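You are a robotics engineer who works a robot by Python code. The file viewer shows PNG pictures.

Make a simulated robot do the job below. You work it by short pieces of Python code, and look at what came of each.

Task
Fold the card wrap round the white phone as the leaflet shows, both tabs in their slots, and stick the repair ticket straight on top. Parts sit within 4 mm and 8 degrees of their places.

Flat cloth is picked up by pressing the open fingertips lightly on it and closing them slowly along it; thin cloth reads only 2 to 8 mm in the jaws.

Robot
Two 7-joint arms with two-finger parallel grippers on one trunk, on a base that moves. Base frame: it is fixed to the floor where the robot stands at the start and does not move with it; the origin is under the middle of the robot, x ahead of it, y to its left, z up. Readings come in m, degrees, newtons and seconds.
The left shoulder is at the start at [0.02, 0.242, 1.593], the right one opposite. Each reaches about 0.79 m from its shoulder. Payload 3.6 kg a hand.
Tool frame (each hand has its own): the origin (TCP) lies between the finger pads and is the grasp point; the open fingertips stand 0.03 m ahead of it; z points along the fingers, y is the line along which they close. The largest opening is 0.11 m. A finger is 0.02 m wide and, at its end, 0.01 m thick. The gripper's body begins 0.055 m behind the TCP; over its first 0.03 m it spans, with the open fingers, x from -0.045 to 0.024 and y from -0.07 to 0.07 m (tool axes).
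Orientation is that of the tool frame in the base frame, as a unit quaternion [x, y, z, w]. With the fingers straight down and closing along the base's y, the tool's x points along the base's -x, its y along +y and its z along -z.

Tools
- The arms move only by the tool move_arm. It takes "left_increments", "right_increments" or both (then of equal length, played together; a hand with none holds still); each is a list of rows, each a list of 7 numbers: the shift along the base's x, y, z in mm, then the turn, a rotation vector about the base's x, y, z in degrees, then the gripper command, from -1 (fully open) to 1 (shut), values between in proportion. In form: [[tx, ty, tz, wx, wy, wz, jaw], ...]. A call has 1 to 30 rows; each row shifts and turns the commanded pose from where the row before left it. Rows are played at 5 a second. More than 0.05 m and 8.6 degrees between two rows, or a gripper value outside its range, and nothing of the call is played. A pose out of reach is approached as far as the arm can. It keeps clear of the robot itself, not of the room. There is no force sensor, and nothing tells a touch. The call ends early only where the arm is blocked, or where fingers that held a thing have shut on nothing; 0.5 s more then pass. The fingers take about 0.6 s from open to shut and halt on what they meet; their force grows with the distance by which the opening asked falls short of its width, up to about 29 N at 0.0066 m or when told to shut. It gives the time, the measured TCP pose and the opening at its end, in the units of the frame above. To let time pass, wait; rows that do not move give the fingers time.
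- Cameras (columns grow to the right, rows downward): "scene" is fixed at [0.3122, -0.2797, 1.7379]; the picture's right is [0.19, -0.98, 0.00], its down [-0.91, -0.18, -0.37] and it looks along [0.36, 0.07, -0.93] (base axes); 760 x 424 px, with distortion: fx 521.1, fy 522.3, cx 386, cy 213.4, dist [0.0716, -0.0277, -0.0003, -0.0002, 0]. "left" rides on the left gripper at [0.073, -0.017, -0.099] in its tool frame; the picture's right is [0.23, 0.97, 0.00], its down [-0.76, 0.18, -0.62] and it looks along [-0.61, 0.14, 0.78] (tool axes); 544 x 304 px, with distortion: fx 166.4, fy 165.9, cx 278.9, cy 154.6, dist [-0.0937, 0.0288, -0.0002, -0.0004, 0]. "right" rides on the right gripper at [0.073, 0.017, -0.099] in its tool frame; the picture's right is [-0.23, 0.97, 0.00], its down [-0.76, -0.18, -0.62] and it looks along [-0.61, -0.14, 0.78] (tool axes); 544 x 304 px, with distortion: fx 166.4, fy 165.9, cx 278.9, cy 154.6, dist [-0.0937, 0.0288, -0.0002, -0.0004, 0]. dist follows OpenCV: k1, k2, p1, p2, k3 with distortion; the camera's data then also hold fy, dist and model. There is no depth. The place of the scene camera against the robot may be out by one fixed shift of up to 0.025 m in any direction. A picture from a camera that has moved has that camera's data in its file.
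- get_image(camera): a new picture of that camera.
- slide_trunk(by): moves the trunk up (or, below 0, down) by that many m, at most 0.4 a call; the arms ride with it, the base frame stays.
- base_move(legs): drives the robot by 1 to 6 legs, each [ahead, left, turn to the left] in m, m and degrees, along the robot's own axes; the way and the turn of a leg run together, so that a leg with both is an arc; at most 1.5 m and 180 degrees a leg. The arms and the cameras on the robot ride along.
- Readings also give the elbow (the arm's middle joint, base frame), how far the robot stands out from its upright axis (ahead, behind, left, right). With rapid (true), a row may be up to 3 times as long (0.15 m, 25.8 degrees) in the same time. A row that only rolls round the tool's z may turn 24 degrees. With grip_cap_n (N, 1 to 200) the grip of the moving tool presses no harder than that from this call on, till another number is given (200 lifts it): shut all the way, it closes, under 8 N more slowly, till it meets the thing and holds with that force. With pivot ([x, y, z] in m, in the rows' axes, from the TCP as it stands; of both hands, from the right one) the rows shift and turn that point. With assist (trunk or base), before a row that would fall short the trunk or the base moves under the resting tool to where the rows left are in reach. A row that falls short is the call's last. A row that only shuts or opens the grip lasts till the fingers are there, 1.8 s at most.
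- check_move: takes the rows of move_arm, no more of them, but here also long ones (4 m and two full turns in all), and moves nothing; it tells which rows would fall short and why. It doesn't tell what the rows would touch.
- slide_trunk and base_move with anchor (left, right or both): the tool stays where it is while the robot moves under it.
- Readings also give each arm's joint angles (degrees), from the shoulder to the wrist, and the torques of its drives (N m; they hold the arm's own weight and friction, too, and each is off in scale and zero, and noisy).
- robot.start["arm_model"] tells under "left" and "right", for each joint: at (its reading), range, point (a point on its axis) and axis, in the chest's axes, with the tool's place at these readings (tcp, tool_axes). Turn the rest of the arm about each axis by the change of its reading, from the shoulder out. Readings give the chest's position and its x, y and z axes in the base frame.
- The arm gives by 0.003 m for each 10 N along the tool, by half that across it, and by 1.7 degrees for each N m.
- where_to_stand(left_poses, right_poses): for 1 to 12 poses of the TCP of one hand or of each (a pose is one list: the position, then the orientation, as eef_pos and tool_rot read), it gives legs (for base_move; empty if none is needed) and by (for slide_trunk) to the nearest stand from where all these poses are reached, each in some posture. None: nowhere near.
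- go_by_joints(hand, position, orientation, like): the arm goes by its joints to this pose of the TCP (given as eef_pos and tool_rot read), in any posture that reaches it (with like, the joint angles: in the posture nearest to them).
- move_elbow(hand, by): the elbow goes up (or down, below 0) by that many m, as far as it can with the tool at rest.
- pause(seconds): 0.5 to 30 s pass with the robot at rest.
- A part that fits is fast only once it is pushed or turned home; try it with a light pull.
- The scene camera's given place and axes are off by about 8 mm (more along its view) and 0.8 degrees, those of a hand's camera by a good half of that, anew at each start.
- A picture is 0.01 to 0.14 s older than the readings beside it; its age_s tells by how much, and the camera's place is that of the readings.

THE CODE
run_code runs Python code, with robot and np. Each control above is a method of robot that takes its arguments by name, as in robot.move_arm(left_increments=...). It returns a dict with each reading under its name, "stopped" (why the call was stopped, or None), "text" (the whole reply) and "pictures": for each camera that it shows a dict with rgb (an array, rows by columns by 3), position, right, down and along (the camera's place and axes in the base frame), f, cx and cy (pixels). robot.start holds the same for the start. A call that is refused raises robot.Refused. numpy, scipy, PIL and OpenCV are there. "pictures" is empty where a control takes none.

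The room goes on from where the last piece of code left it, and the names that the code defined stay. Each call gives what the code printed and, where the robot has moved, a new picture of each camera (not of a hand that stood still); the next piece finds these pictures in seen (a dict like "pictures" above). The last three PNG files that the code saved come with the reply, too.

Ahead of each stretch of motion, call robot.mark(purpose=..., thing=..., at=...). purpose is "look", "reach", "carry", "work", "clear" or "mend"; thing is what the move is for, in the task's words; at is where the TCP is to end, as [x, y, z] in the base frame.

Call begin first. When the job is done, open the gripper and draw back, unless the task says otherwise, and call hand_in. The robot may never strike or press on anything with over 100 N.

Request:
begin()

```text
The code runs in /workdir/runs/start0.
t: 0.0
left_eef_pos: [0.2826, 0.0357, 1.0659]
left_tool_rot: [0.0, 1.0, 0.0, 0.0]
left_grip_width: 0.1099
left_joint angles: [2.3, -2.0, -38.0, 87.3, 35.3, -109.9, 73.5]
left_joint torques: [6.18, -4.89, -0.08, 6.34, 0.0, 0.05, 0.03]
left_elbow: [0.0573, 0.2143, 1.2838]
right_eef_pos: [0.3494, -0.3219, 1.1146]
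right_tool_rot: [0.0, 1.0, 0.0, 0.0]
right_grip_width: 0.1101
right_joint angles: [5.0, -3.5, 18.0, 96.1, 131.8, 124.0, 118.2]
right_joint torques: [8.34, 2.17, -0.5, 5.62, -0.09, 0.09, -0.06]
right_elbow: [0.0763, -0.2321, 1.2867]
trunk travel left (down, up): [-0.706, 0.057]
robot x, y, heading: [-0.0012, -0.0, -0.0]
stands out: [0.407, 0.27, 0.304, 0.391]
chest position: [0.0014, 0.0005, 1.5929]
chest axes: [[1.0, 0.0, -0.0012], [0.0, 1.0, 0.0001], [0.0012, -0.0001, 1.0]]
at 0 s; pictures: scene, right, left
```

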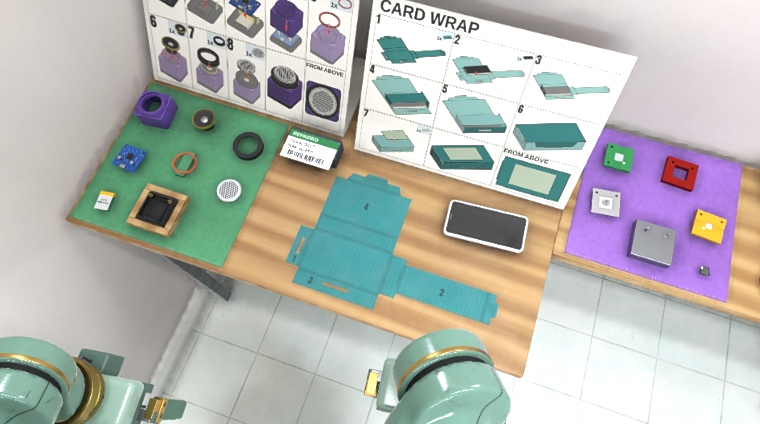

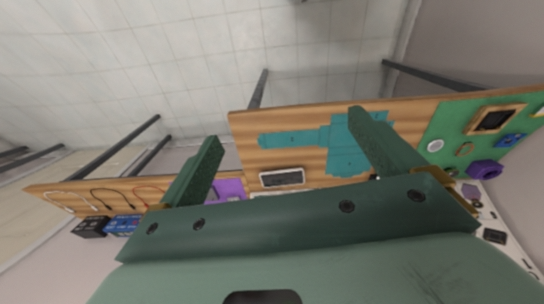

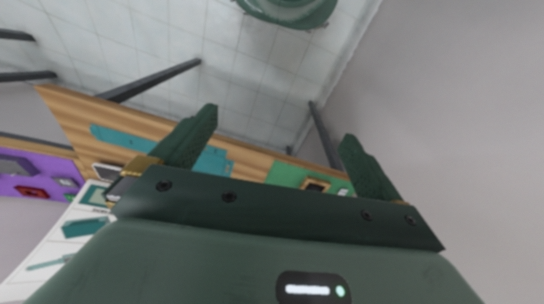

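```python
import cv2, json
from PIL import Image
S=robot.start
for k,v in S.items():
    if k not in('pictures','text'): print(k, v)
for c,p in S['pictures'].items():
    print(c,{k:v for k,v in p.items() if k!='rgb'})
def crop(rgb,box,s,name,interp=cv2.INTER_CUBIC):
    x0,y0,x1,y1=box
    im=cv2.resize(np.ascontiguousarray(rgb[y0:y1,x0:x1]),None,fx=s,fy=s,interpolation=interp)
    Image.fromarray(np.clip(im,0,255).astype(np.uint8)).save(name)
sc=S['pictures']['scene']
crop(sc['rgb'],(350,0,640,215),5,'a.png')
crop(sc['rgb'],(270,115,540,335),5,'b.png')
```

```text
stopped None
t 0.0
left_eef_pos [0.2826, 0.0357, 1.0659]
left_tool_rot [0.0, 1.0, 0.0, 0.0]
left_grip_width 0.1099
left_joint angles [2.3, -2.0, -38.0, 87.3, 35.3, -109.9, 73.5]
left_joint torques [6.18, -4.89, -0.08, 6.34, 0.0, 0.05, 0.03]
left_elbow [0.0573, 0.2143, 1.2838]
right_eef_pos [0.3494, -0.3219, 1.1146]
right_tool_rot [0.0, 1.0, 0.0, 0.0]
right_grip_width 0.1101
right_joint angles [5.0, -3.5, 18.0, 96.1, 131.8, 124.0, 118.2]
right_joint torques [8.34, 2.17, -0.5, 5.62, -0.09, 0.09, -0.06]
right_elbow [0.0763, -0.2321, 1.2867]
trunk travel left (down, up) [-0.706, 0.057]
robot x, y, heading [-0.0012, -0.0, -0.0]
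stands out [0.407, 0.27, 0.304, 0.391]
chest position [0.0014, 0.0005, 1.5929]
chest axes [[1.0, 0.0, -0.0012], [0.0, 1.0, 0.0001], [0.0012, -0.0001, 1.0]]
arm_model {'left': {'at': [2.32, -1.96, -37.98, 87.26, 35.32, -109.86, 73.48], 'range': [[-66.0, 170.0], [-23.0, 147.0], [-147.0, 147.0], [2.0, 144.0], [-164.0, 164.0], [-164.0, 164.0], [-172.0, 172.0]], 'point': [[0.0196, 0.1738, 0.0002], [0.0196, 0.2418, 0.0002], [0.0234, 0.2386, -0.0932], [0.0553, 0.2132, -0.3098], [0.128, 0.1563, -0.3384], [0.2822, 0.0357, -0.3374], [0.2823, 0.0357, -0.3924]], 'axis': [[0.0, -1.0, 0.0001], [0.9992, 0.0, 0.0407], [-0.0407, 0.0342, 0.9986], [-0.616, -0.7878, 0.0019], [-0.7878, 0.616, -0.0054], [-0.8308, -0.2461, 0.4992], [-0.0012, 0.0, 1.0]], 'slides': [False, False, False, False, False, False, False], 'tcp': [0.2825, 0.0357, -0.5274], 'tool_axes': [[-1.0, 0.0001, -0.0011], [0.0001, 1.0, 0.0], [0.0012, 0.0, -1.0]]}, 'right': {'at': [4.98, -3.55, 18.02, 96.15, 131.82, 123.98, 118.2], 'range': [[-66.0, 170.0], [-23.0, 147.0], [-147.0, 147.0], [2.0, 144.0], [-164.0, 164.0], [-164.0, 164.0], [-172.0, 172.0]], 'point': [[0.0196, -0.1735, 0.0003], [0.0196, -0.2416, 0.0003], [0.0278, -0.2358, -0.0928], [0.0744, -0.2313, -0.3081], [0.166, -0.2594, -0.3211], [0.349, -0.3208, -0.2878], [0.349, -0.3208, -0.3428]], 'axis': [[0.0, -1.0, 0.0001], [-0.9962, 0.0, -0.0871], [0.0869, 0.0618, -0.9943], [-0.303, -0.9491, -0.0855], [0.9343, -0.3136, 0.1698], [0.7636, 0.4095, -0.4993], [0.001, 0.0003, -1.0]], 'slides': [False, False, False, False, False, False, False], 'tcp': [0.3492, -0.3207, -0.4778], 'tool_axes': [[-1.0, -0.0003, -0.001], [-0.0003, 1.0, 0.0003], [0.001, 0.0003, -1.0]]}}
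scene {'position': array([ 0.3122, -0.2797,  1.7379]), 'right': array([ 0.1883, -0.9821,  0.    ]), 'down': array([-0.9139, -0.1752, -0.3663]), 'along': array([ 0.3597,  0.069 , -0.9305]), 'f': 521.1, 'cx': 386.0, 'cy': 213.4, 'fy': 522.3, 'dist': array([ 0.0716, -0.0277, -0.0003, -0.0002,  0.    ]), 'model': 'radial', 'age_s': 0.048}
right {'position': array([ 0.2771, -0.3035,  1.2147]), 'right': array([ 2.271e-01,  9.739e-01, -9.000e-04]), 'down': array([ 0.7619, -0.1771,  0.623 ]), 'along': array([ 0.6066, -0.1421, -0.7822]), 'f': 166.4, 'cx': 278.9, 'cy': 154.6, 'fy': 165.9, 'dist': array([-0.0937,  0.0288, -0.0002, -0.0004,  0.    ]), 'model': 'radial', 'age_s': 0.018}
left {'position': array([0.2096, 0.0174, 1.1627]), 'right': array([-2.272e-01,  9.739e-01,  3.000e-04]), 'down': array([0.7611, 0.1774, 0.6239]), 'along': array([ 0.6076,  0.1421, -0.7815]), 'f': 166.4, 'cx': 278.9, 'cy': 154.6, 'fy': 165.9, 'dist': array([-0.0937,  0.0288, -0.0002, -0.0004,  0.    ]), 'model': 'radial', 'age_s': 0.046}
at 0 s; pictures: a.png, b.png
```

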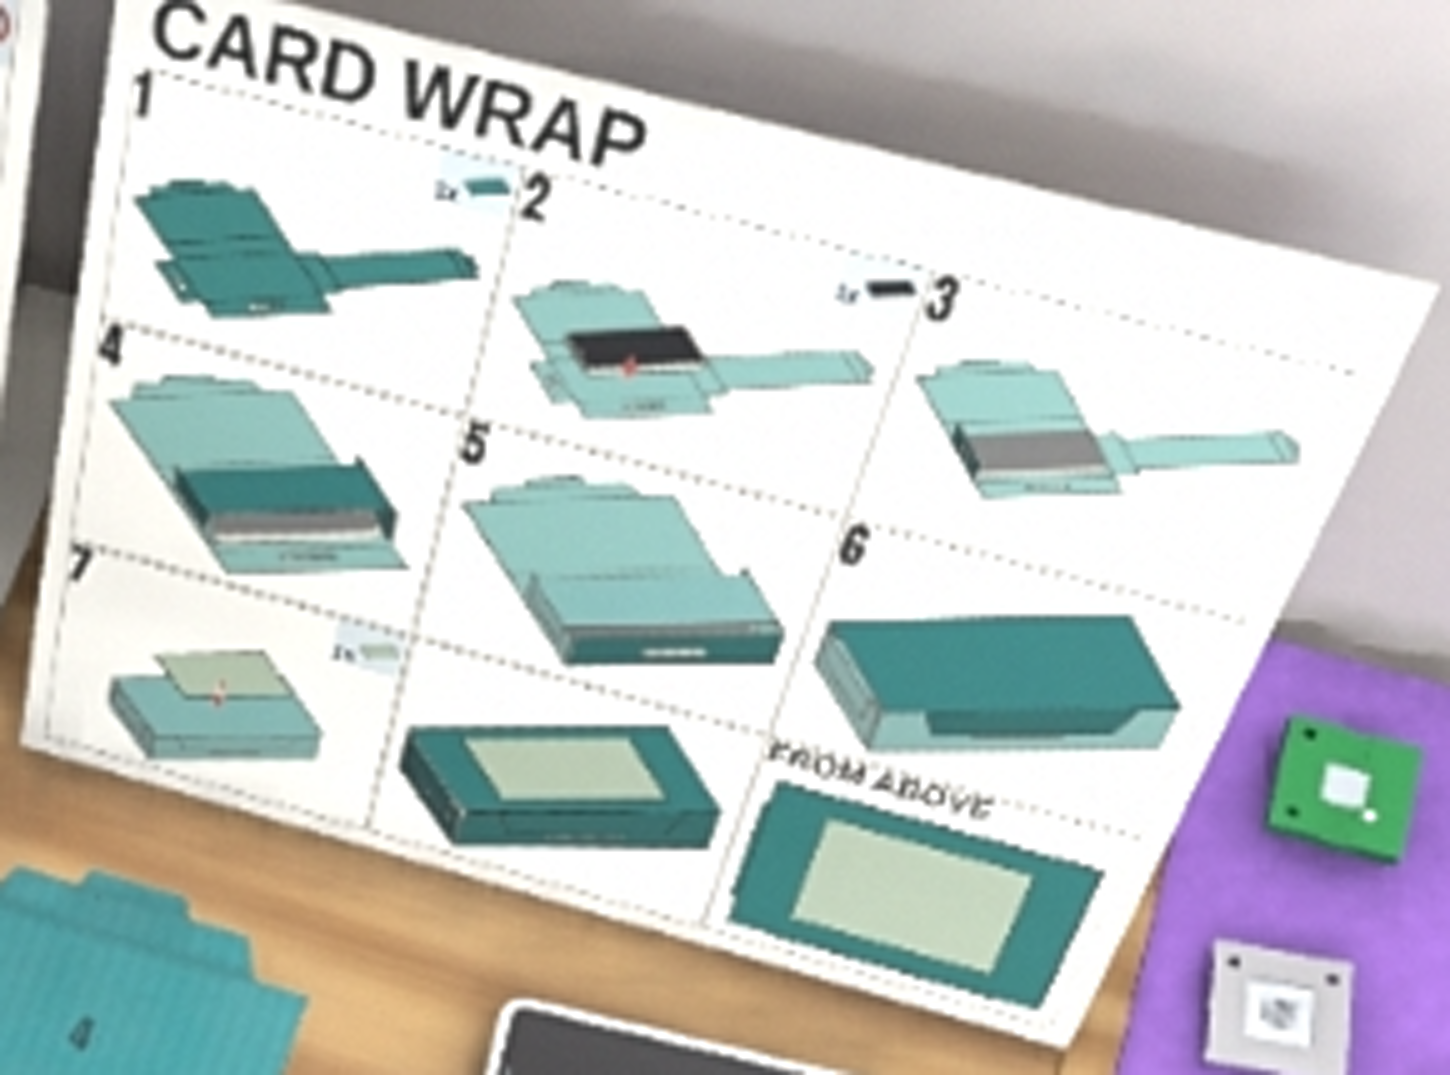

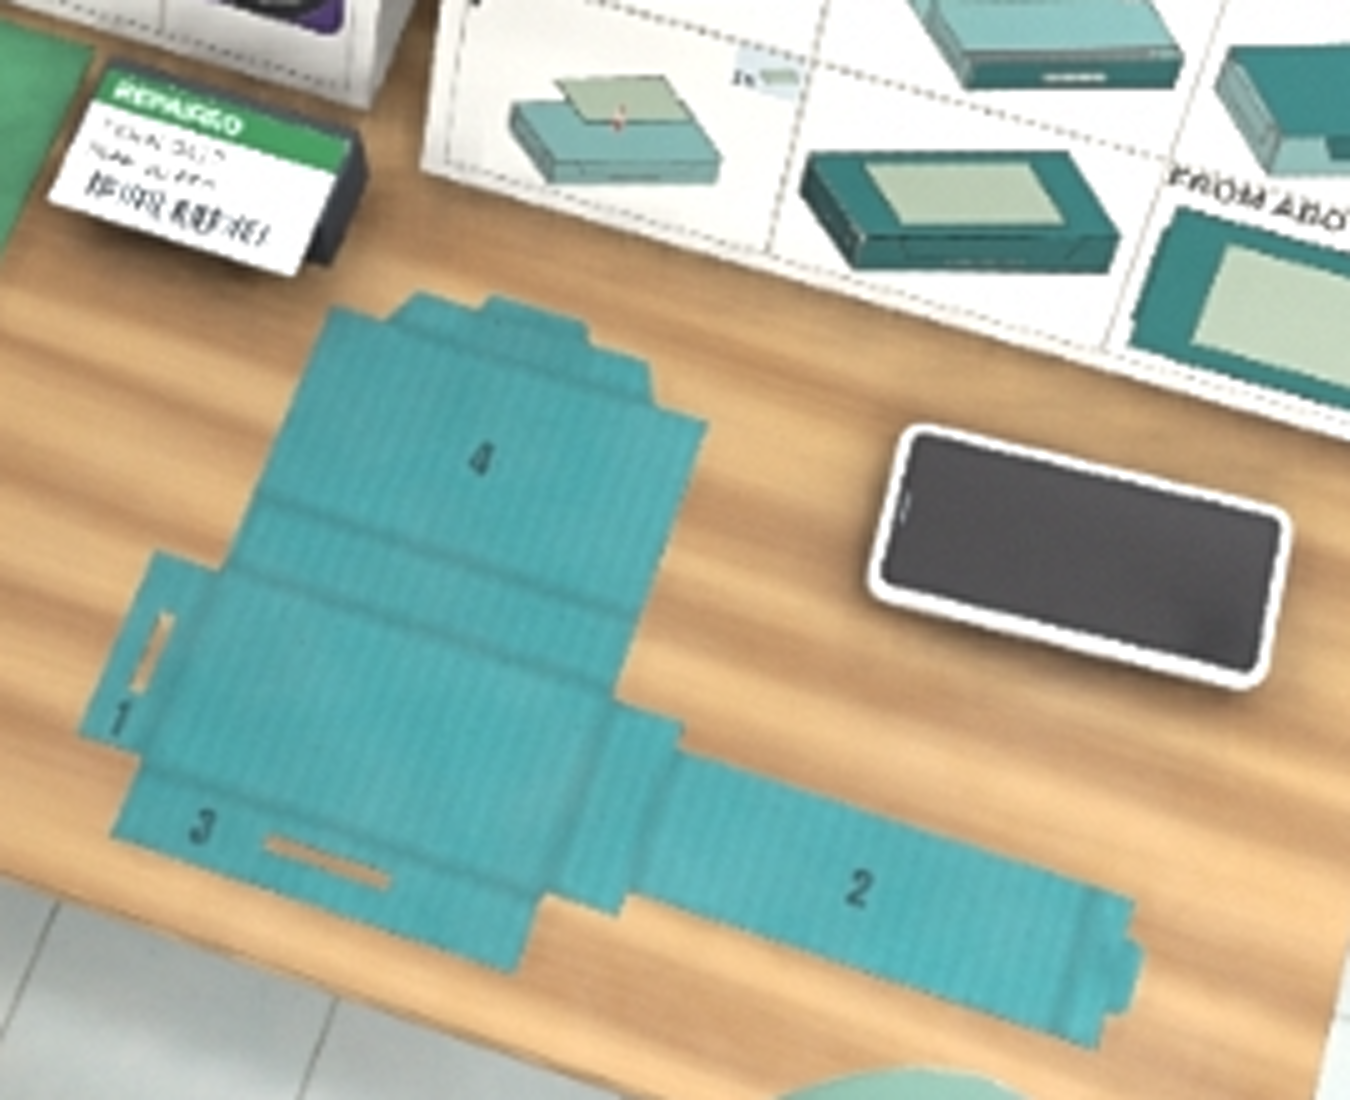

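```python
from scipy.spatial.transform import Rotation as Rot
from scipy.optimize import least_squares
np.set_printoptions(precision=4,suppress=True,linewidth=160)
def avg(cam,n=8):
    L=[]
    for i in range(n):
        r=robot.get_image(camera=cam)
        p=r['pictures'][cam]; L.append(p['rgb'].astype(np.float32))
    p=dict(p); p['rgb']=np.mean(L,0); p['r']=r
    return p
P0={c:avg(c,12) for c in('scene','left','right')}
print(P0['scene']['r']['text'])
crop(P0['scene']['rgb'],(360,20,500,160),9,'a.png',cv2.INTER_LANCZOS4)
crop(P0['scene']['rgb'],(425,55,620,210),7,'b.png',cv2.INTER_LANCZOS4)
crop(P0['right']['rgb'],(215,85,455,205),6,'c.png',cv2.INTER_LANCZOS4)
```

```text
taken
at 0 s; pictures: a.png, b.png, c.png
```

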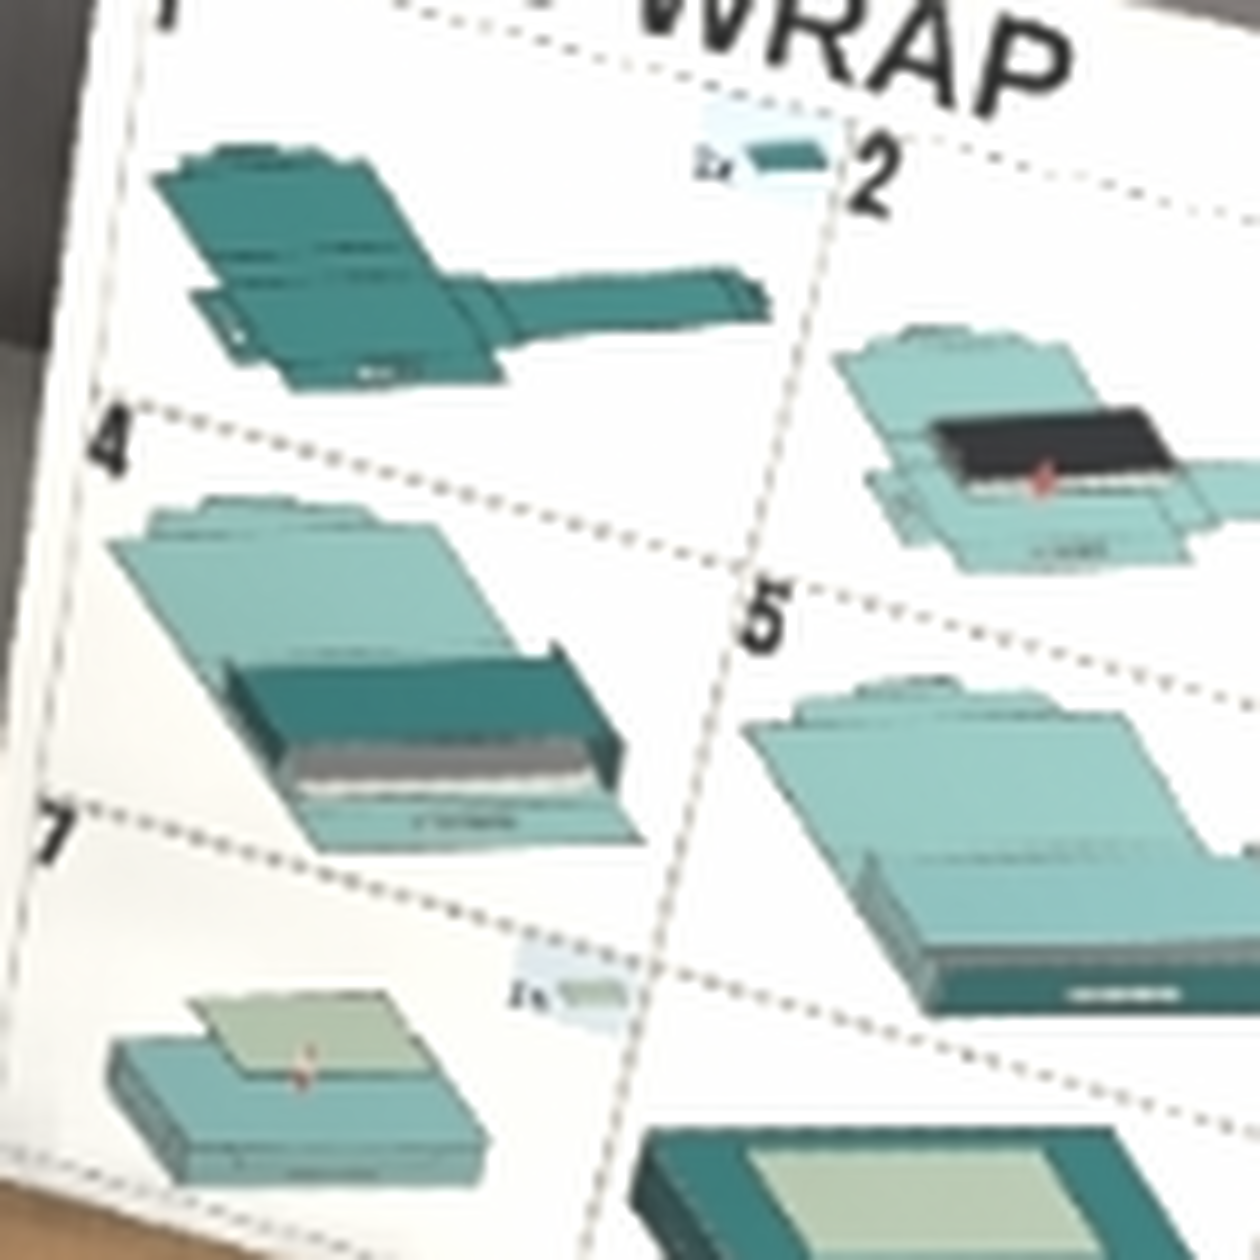

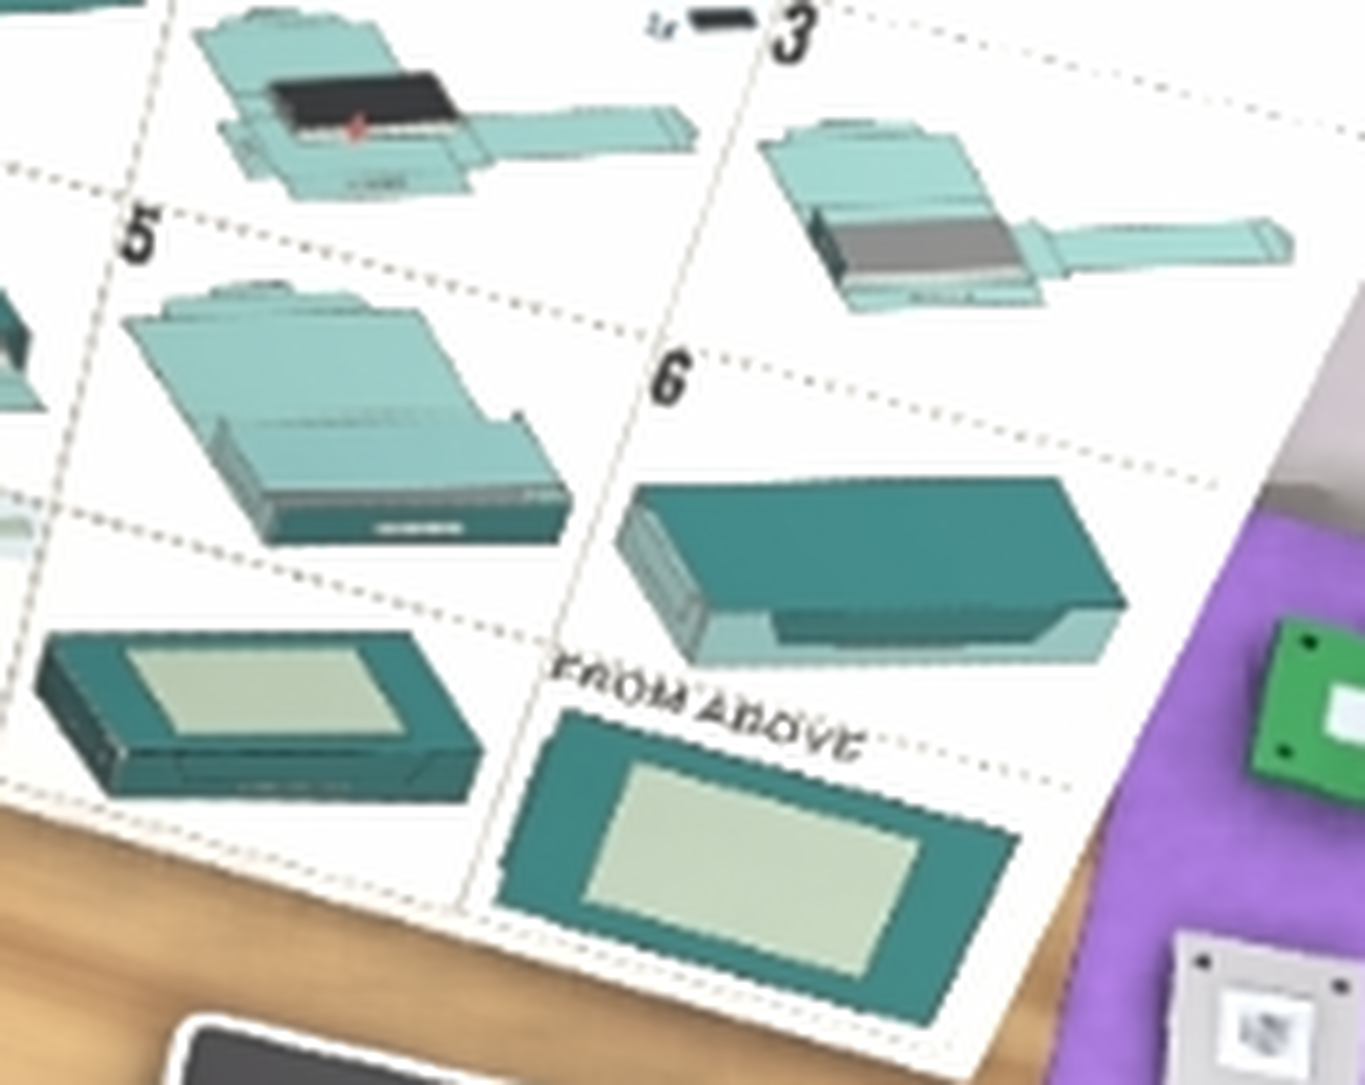

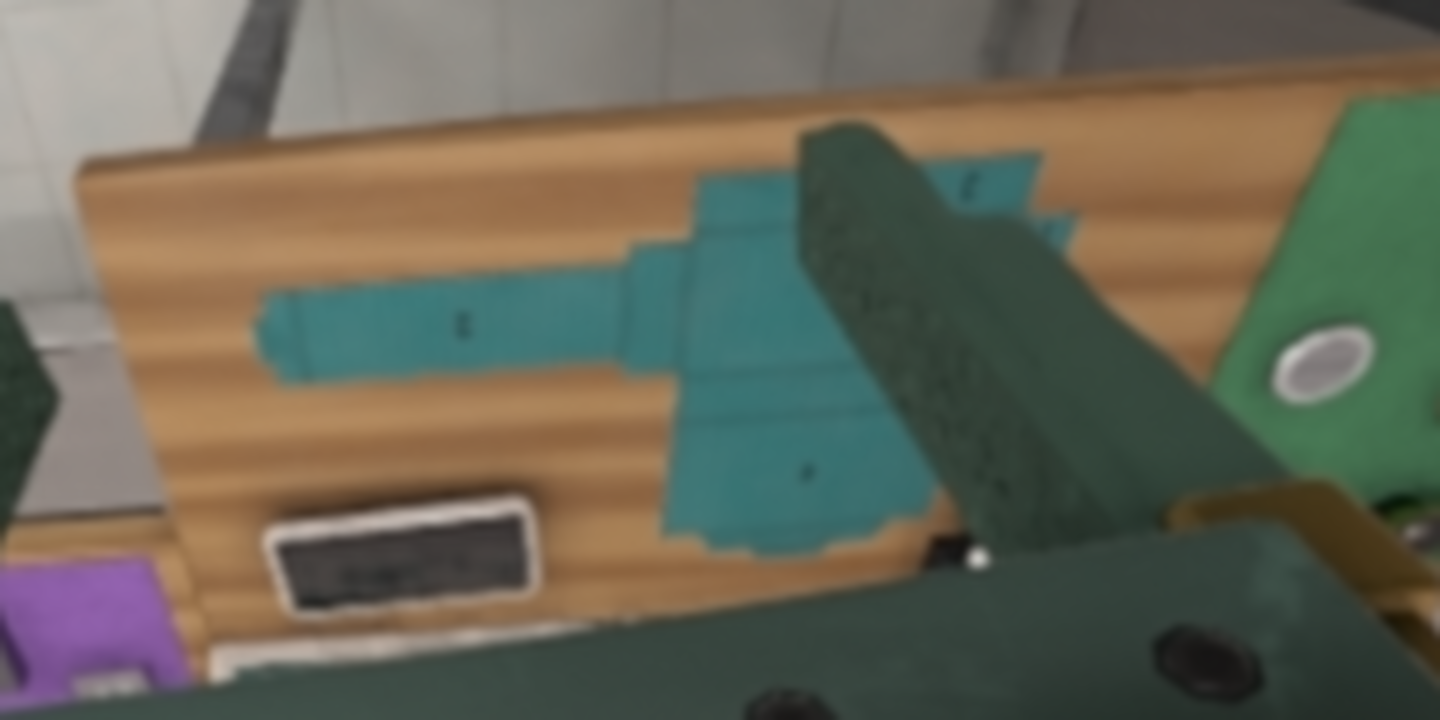

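```python
def Kd(p): return np.array([[p['f'],0,p['cx']],[0,p['fy'],p['cy']],[0,0,1.]]),np.array(p['dist'],float)
def Rc(p):
    M=np.array([p['right'],p['down'],p['along']],float); U,_,V=np.linalg.svd(M); return U@V
def proj(p,X):
    X=np.asarray(X,float); sh=X.shape[:-1]
    c=(X.reshape(-1,3)-p['position'])@Rc(p).T
    x=c[:,0]/c[:,2]; y=c[:,1]/c[:,2]; k1,k2,p1,p2,k3=p['dist']; r2=x*x+y*y
    d=1+k1*r2+k2*r2**2+k3*r2**3
    u=p['f']*(x*d+2*p1*x*y+p2*(r2+2*x*x))+p['cx']; v=p['fy']*(y*d+p1*(r2+2*y*y)+2*p2*x*y)+p['cy']
    u[c[:,2]<=0]=-1e4
    return np.stack([u,v],-1).reshape(sh+(2,))
def ray(p,uv):
    K,D=Kd(p); uv=np.asarray(uv,float).reshape(-1,1,2)
    n=cv2.undistortPointsIter(uv,K,D,None,None,(cv2.TERM_CRITERIA_COUNT|cv2.TERM_CRITERIA_EPS,100,1e-9)).reshape(-1,2) if hasattr(cv2,'undistortPointsIter') else cv2.undistortPoints(uv,K,D,criteria=(3,100,1e-9)).reshape(-1,2)
    d=np.c_[n,np.ones(len(n))]@Rc(p); return d/np.linalg.norm(d,axis=1,keepdims=True)
def onz(p,uv,z):
    d=ray(p,uv); t=(z-p['position'][2])/d[:,2]; return p['position']+d*t[:,None]
def tri(obs):
    A=np.zeros((3,3));b=np.zeros(3)
    for p,uv in obs:
        d=ray(p,uv)[0]; M=np.eye(3)-np.outer(d,d); A+=M; b+=M@p['position']
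    X=np.linalg.solve(A,b); return X,[proj(p,X)-uv for p,uv in obs]
def unc(pt,box,s): return (np.array(pt,float)+0.5)/s-0.5+np.array(box[:2])
bs=(270,115); br=(215,85)
pairs={'3R':((514,973),(697,176)),'3L':((110,836),(1042,152)),'1n':((78,736),(1081,212)),'w2n':((619,917),(630,245)),'4R':((709,423),(661,535)),'2n':((1095,1050),(264,294)),'2f':((1135,900),(282,384)),'w2f':((685,722),(622,375))}
for k,(a,b) in pairs.items():
    print(k,tri([(P0['scene'],unc(a,bs,5)),(P0['right'],unc(b,br,6))]))
crop(P0['left']['rgb'],(20,70,380,220),4,'a.png',cv2.INTER_LANCZOS4)
crop(P0['right']['rgb'],(364,70,544,250),6,'c.png',cv2.INTER_LANCZOS4)
crop(P0['scene']['rgb'],(50,70,350,290),5,'b.png',cv2.INTER_LANCZOS4)
```

```text
3R (array([ 0.4825, -0.2192,  0.8239]), [array([-1.9884,  0.5445]), array([-1.2315,  0.819 ])])
3L (array([ 0.5037, -0.0687,  0.8219]), [array([-1.2263,  0.8052]), array([-0.797 ,  0.7742])])
1n (array([ 0.5363, -0.0481,  0.8245]), [array([-1.5236,  0.9452]), array([-0.9871,  0.8851])])
w2n (array([ 0.5089, -0.251 ,  0.8245]), [array([-2.3967,  0.299 ]), array([-1.4732,  0.7431])])
4R (array([ 0.7059, -0.2482,  0.8147]), [array([-2.9496,  0.067 ]), array([-1.5879,  0.5473])])
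2n (array([ 0.5004, -0.421 ,  0.8128]), [array([-3.2803, -1.7051]), array([-2.2144, -0.0624])])
2f (array([ 0.5573, -0.4299,  0.8066]), [array([-3.2735, -1.5209]), array([-2.0563,  0.0089])])
w2f (array([ 0.5864, -0.2604,  0.8157]), [array([-2.7813,  0.1148]), array([-1.6197,  0.6437])])
at 0 s; pictures: a.png, c.png, b.png
```

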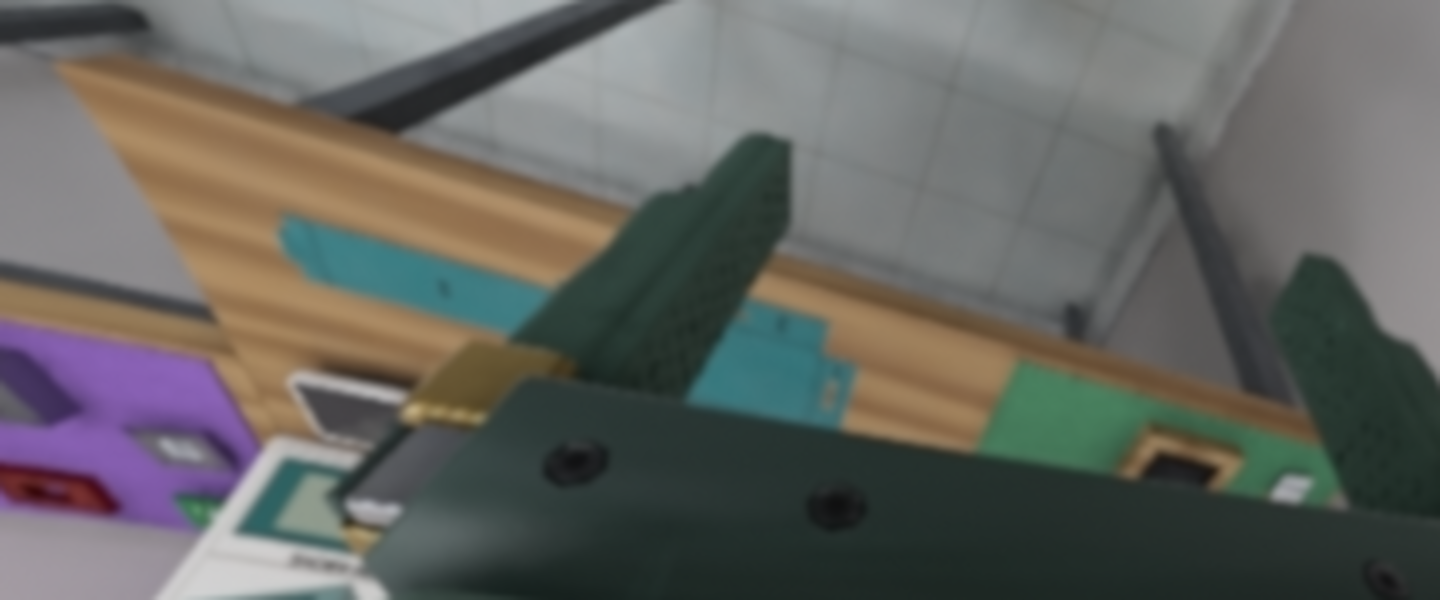

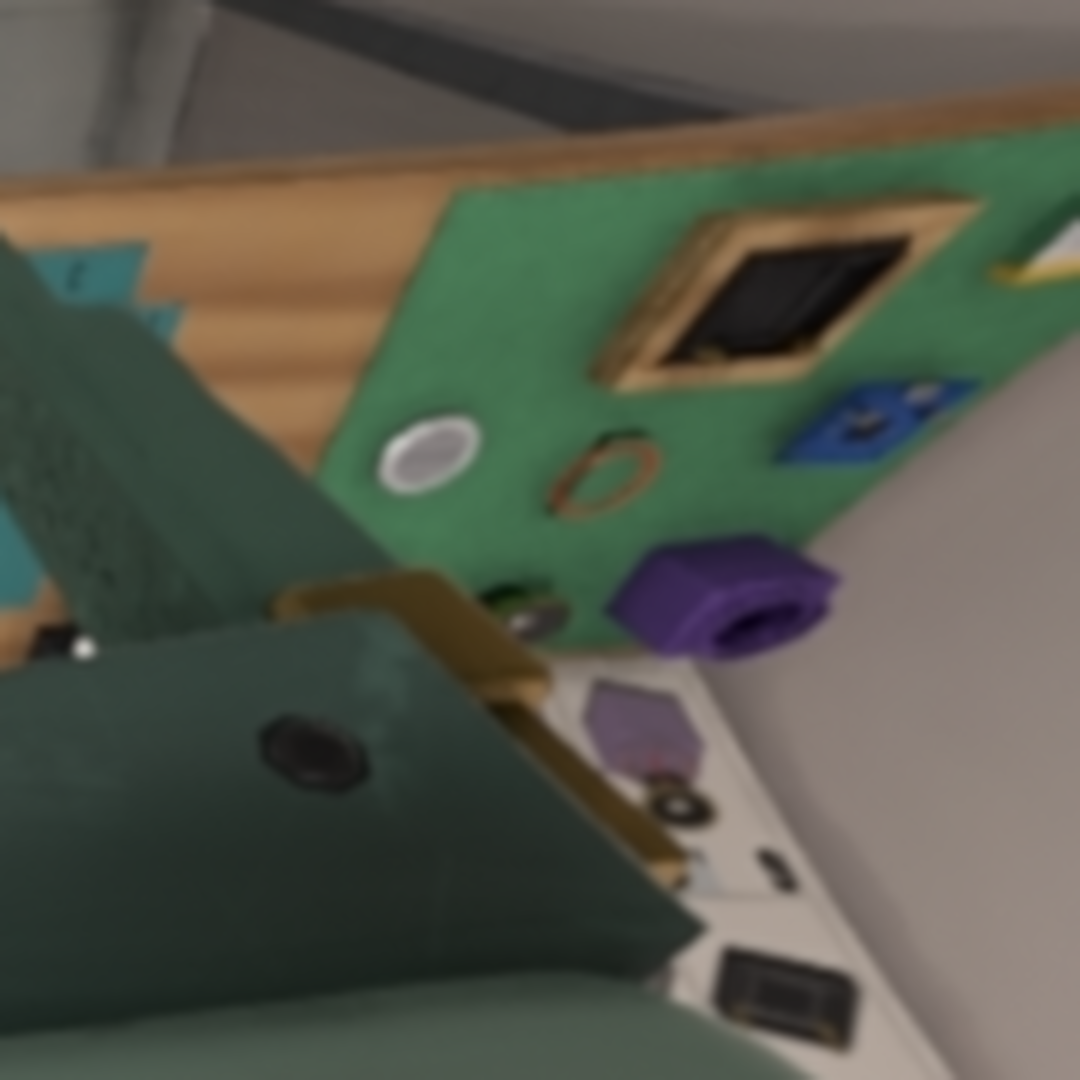

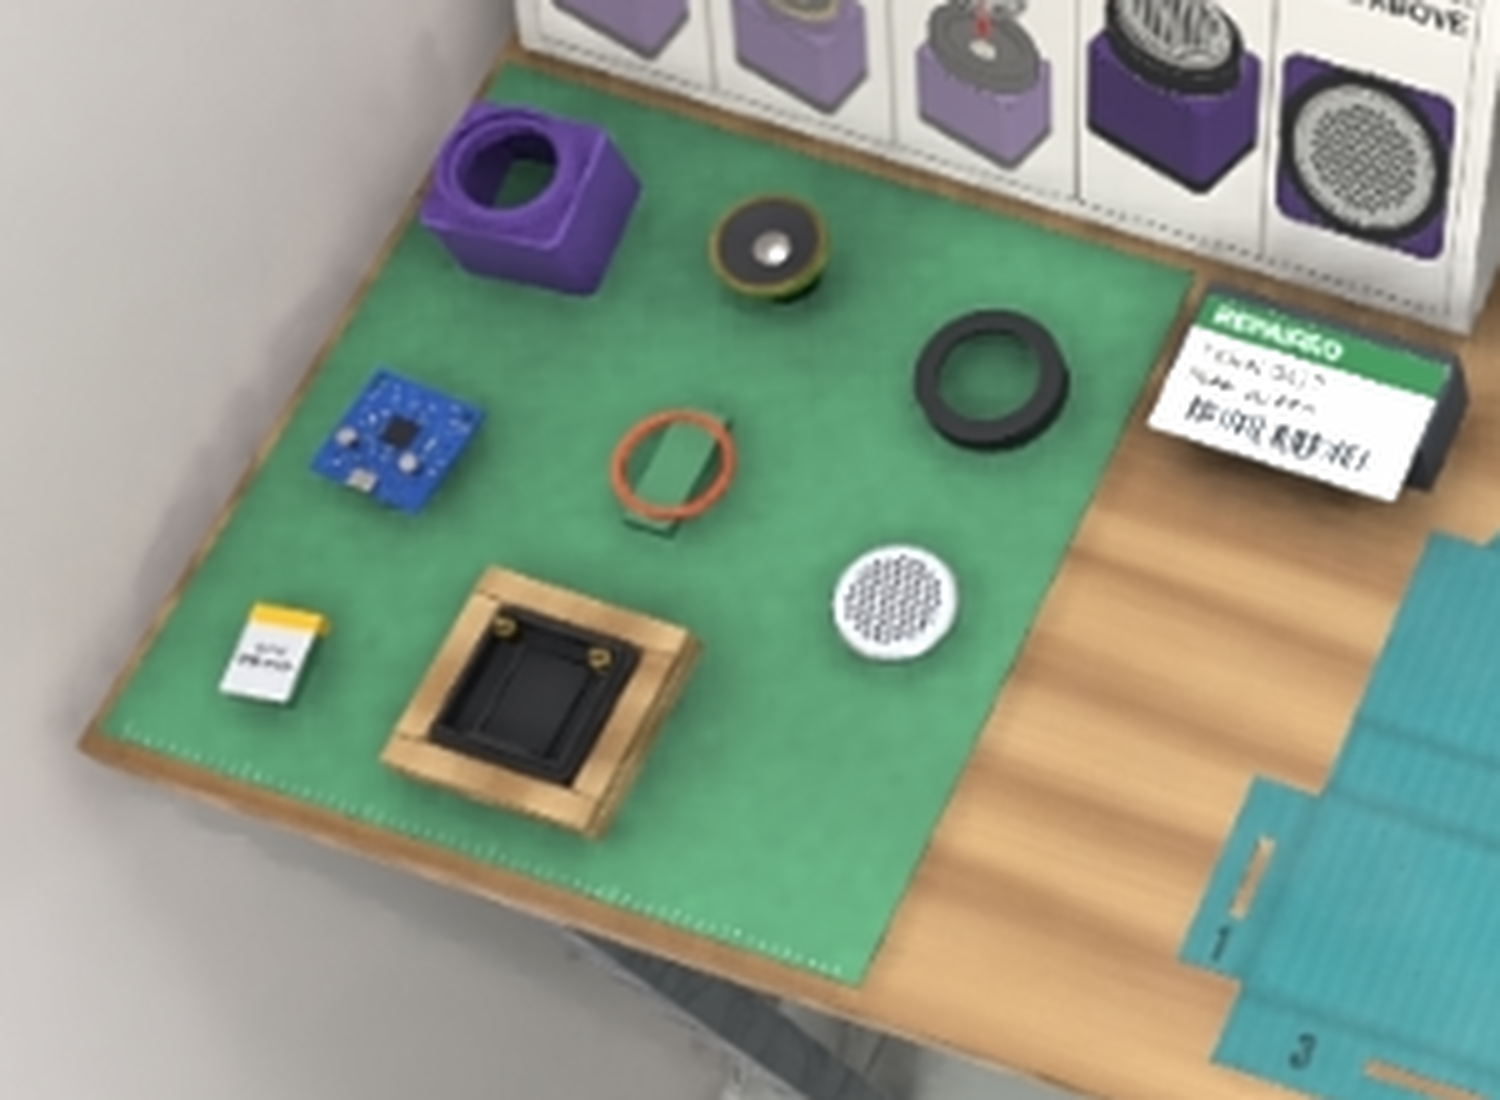

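```python
bl=(20,70)
obs={k:{'scene':unc(a,bs,5),'right':unc(b,br,6)} for k,(a,b) in pairs.items()}
obs['2n']['left']=unc((289,214),bl,4);obs['2f']['left']=unc((309,277),bl,4);obs['3L']['left']=unc((830,320),bl,4);obs['1n']['left']=unc((857,366),bl,4)
obs['mat']={'scene':unc((860,988),(50,70),5),'right':unc((457,190),(364,70),6),'left':unc((1020,361),bl,4)}
obs['d2']={'scene':unc((860,888),bs,5),'right':unc((463,325),br,6),'left':unc((445,290),bl,4)}
obs['d3']={'scene':unc((203,827),bs,5),'right':unc((970,185),br,6),'left':unc((782,323),bl,4)}
obs['d4']={'scene':unc((483,460),bs,5),'right':unc((808,472),br,6)}
def corr(p,c):
    q=dict(p); R=Rc(p); R2=Rot.from_rotvec(c[3:6]).as_matrix()@R
    q['position']=p['position']+c[:3]@R; q['right'],q['down'],q['along']=R2; return q
keys=list(obs); cams=['scene','left','right']
def res(x):
    z=x[18]; r=[]
    Q={c:corr(P0[c],x[6*i:6*i+6]) for i,c in enumerate(cams)}
    for j,k in enumerate(keys):
        X=np.r_[x[19+2*j:21+2*j],z]
        for c,uv in obs[k].items(): r+=list((proj(Q[c],X)-uv)/0.4)
    r+=list(x[0:3]/0.012)+list(x[3:6]/0.01)
    for i in(1,2): r+=list(x[6*i:6*i+3]/0.003)+list(x[6*i+3:6*i+6]/0.005)
    return np.array(r)
x0=np.r_[np.zeros(18),0.82,np.concatenate([onz(P0['scene'],obs[k]['scene'],0.82)[0,:2] for k in keys])]
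s=least_squares(res,x0); x=s.x; cov=np.linalg.inv(s.jac.T@s.jac); sd=np.sqrt(np.diag(cov))
print(s.cost, x[:18].reshape(3,6), x[18], sd[18:21])
for j,k in enumerate(keys): print(k,x[19+2*j:21+2*j])
CC={c:x[6*i:6*i+6].copy() for i,c in enumerate(cams)}; ZT=x[18]
def ortho(p,z,xr,yr,ppm,name=None,grid=0.02):
    xs=np.arange(xr[1],xr[0],-1/ppm); ys=np.arange(yr[1],yr[0],-1/ppm)
    X=np.stack(list(np.meshgrid(xs,ys,indexing='ij'))+[np.full((len(xs),len(ys)),z)],-1)
    uv=proj(p,X).astype(np.float32)
    im=np.clip(cv2.remap(p['rgb'].astype(np.float32),uv[...,0],uv[...,1],cv2.INTER_CUBIC),0,255).astype(np.uint8)
    if grid:
        o=im.copy()
        for g in np.arange(np.ceil(xr[0]/grid),xr[1]/grid)*grid:
            r=int(round((xr[1]-g)*ppm)); cv2.line(o,(0,r),(im.shape[1],r),(255,0,0),1)
        for g in np.arange(np.ceil(yr[0]/grid),yr[1]/grid)*grid:
            c=int(round((yr[1]-g)*ppm)); cv2.line(o,(c,0),(c,im.shape[0]),(255,0,0),1)
        im=cv2.addWeighted(im,0.75,o,0.25,0)
        for g in np.arange(np.ceil(xr[0]/grid),xr[1]/grid)*grid:
            cv2.putText(im,'%d'%round(g*1000),(0,int(round((xr[1]-g)*ppm))),0,0.4,(0,0,255),1)
        for g in np.arange(np.ceil(yr[0]/grid),yr[1]/grid)*grid:
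            cv2.putText(im,'%d'%round(g*1000),(int(round((yr[1]-g)*ppm)),12),0,0.4,(0,0,255),1)
    if name: Image.fromarray(im).save(name)
    return im
ortho(corr(P0['scene'],CC['scene']),ZT,(0.42,0.88),(-0.54,0.08),2400,'a.png');
```

```text
15.48820082742769 [[ 0.0038  0.0003  0.0068 -0.0022  0.0112  0.0027]
 [ 0.0011  0.0022 -0.0022 -0.0009  0.005   0.0058]
 [-0.0009 -0.0018  0.0021 -0.0009  0.0054  0.0008]] 0.802824166590613 [0.0061 0.0043 0.0027]
3R [ 0.4896 -0.2148]
3L [ 0.51   -0.0606]
1n [ 0.5448 -0.0387]
w2n [ 0.5168 -0.2476]
4R [ 0.7125 -0.2453]
2n [ 0.5039 -0.4196]
2f [ 0.5582 -0.4282]
w2f [ 0.5924 -0.2578]
mat [0.5129 0.0733]
d2 [ 0.5439 -0.3312]
d3 [ 0.5197 -0.0928]
d4 [ 0.6808 -0.1624]
at 0 s; pictures: a.png
```

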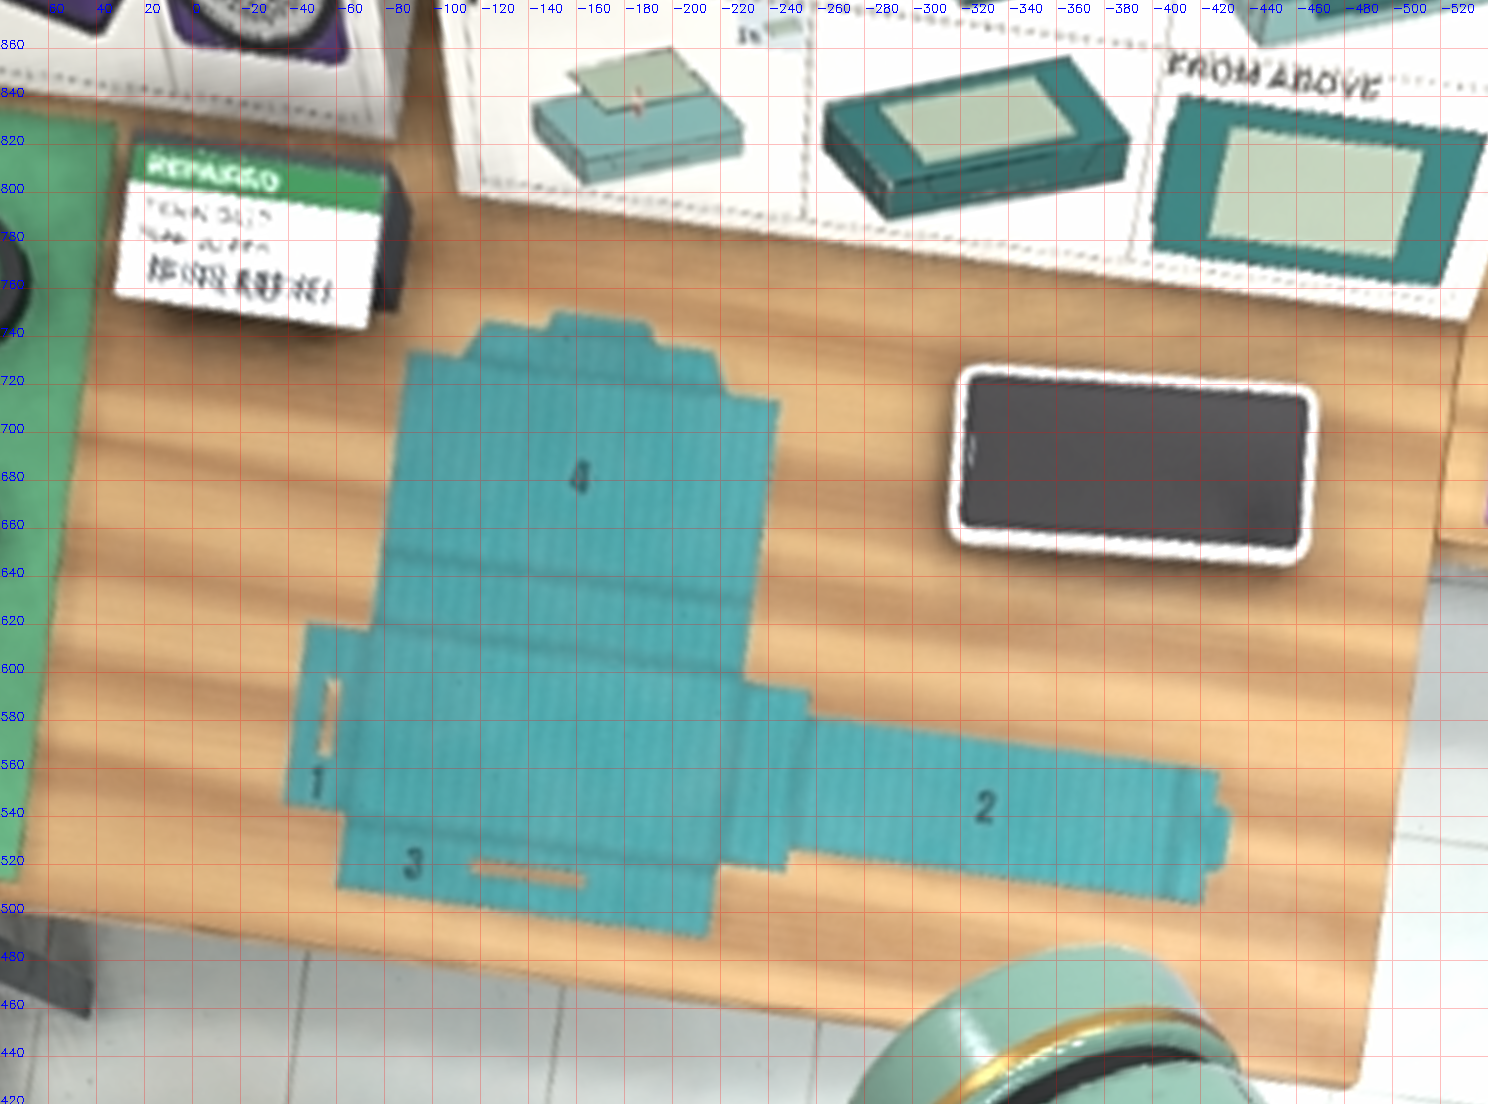

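```python
Q0={c:corr(P0[c],CC[c]) for c in cams}
crop(P0['scene']['rgb'],(435,190,535,262),12,'a.png',cv2.INTER_LANCZOS4)
crop(P0['scene']['rgb'],(272,118,352,178),14,'b.png',cv2.INTER_LANCZOS4)
g=(np.clip(P0['left']['rgb']/255,0,1)**0.55*255)
crop(g,(100,90,440,230),4.5,'c.png',cv2.INTER_LANCZOS4)
print('phone near-left screen corner',tri([(Q0['scene'],unc((879,582),bs,5)),(Q0['right'],unc((523,511),br,6))]))
print('phone far-left',tri([(Q0['scene'],unc((917,429),bs,5)),(Q0['right'],unc((531,586),br,6))]))
print('phone far-right',tri([(Q0['scene'],unc((1286,517),bs,5)),(Q0['right'],unc((298,611),br,6))]))
print('phone near-right',tri([(Q0['scene'],unc((1256,676),bs,5)),(Q0['right'],unc((272,543),br,6)),(Q0['left'],unc((293,383),bl,4))]))
print('ticket',tri([(Q0['scene'],unc((295,276),bs,5)),(Q0['right'],unc((966,550),br,6))]))
print('base',onz(Q0['left'],[(290,29),(250,15),(325,24)],0.05))
print(res(x)[:-18].round(1))
```

```text
phone near-left screen corner (array([ 0.6521, -0.3194,  0.8257]), [array([0.3257, 0.0555]), array([ 0.1856, -0.0358])])
phone far-left (array([ 0.7172, -0.324 ,  0.8213]), [array([0.1819, 0.0307]), array([ 0.0984, -0.0178])])
phone far-right (array([ 0.7083, -0.4626,  0.821 ]), [array([-0.2137, -0.0935]), array([-0.1174, -0.0003])])
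phone near-right (array([ 0.6427, -0.4566,  0.8282]), [array([-0.1422, -0.5449]), array([ 0.0926, -0.0635]), array([-0.38  , -0.2571])])
ticket (array([ 0.7287, -0.0819,  0.8361]), [array([ 0.7663, -0.1819]), array([ 0.4345, -0.2023])])
base [[ 0.1989  0.0708  0.05  ]
 [ 0.1859 -0.153   0.05  ]
 [ 0.1304  0.2498  0.05  ]]
[ 0.3  0.2  0.5  0.3  0.5  0.7  0.7 -0.1 -0.1  1.2  0.1 -0.4 -0.7 -0.1  0.8 -0.8  0.1 -0.2 -0.  -0.5  0.   0.1  0.1  0.2 -1.  -1.3  0.4 -0.7 -2.  -0.3  0.2
  0.9 -0.5  0.2  0.8  1.1 -0.   0.3  0.2  0.7 -0.8 -0.5 -0.3 -0.1 -1.  -0.7  0.6 -0.1  0.   0.3  1.1 -1.   0.3  0.5 -0.3 -0.   0.8  0.8 -0.2 -0.2 -0.4 -0.3]
at 0 s; pictures: a.png, b.png, c.png
```

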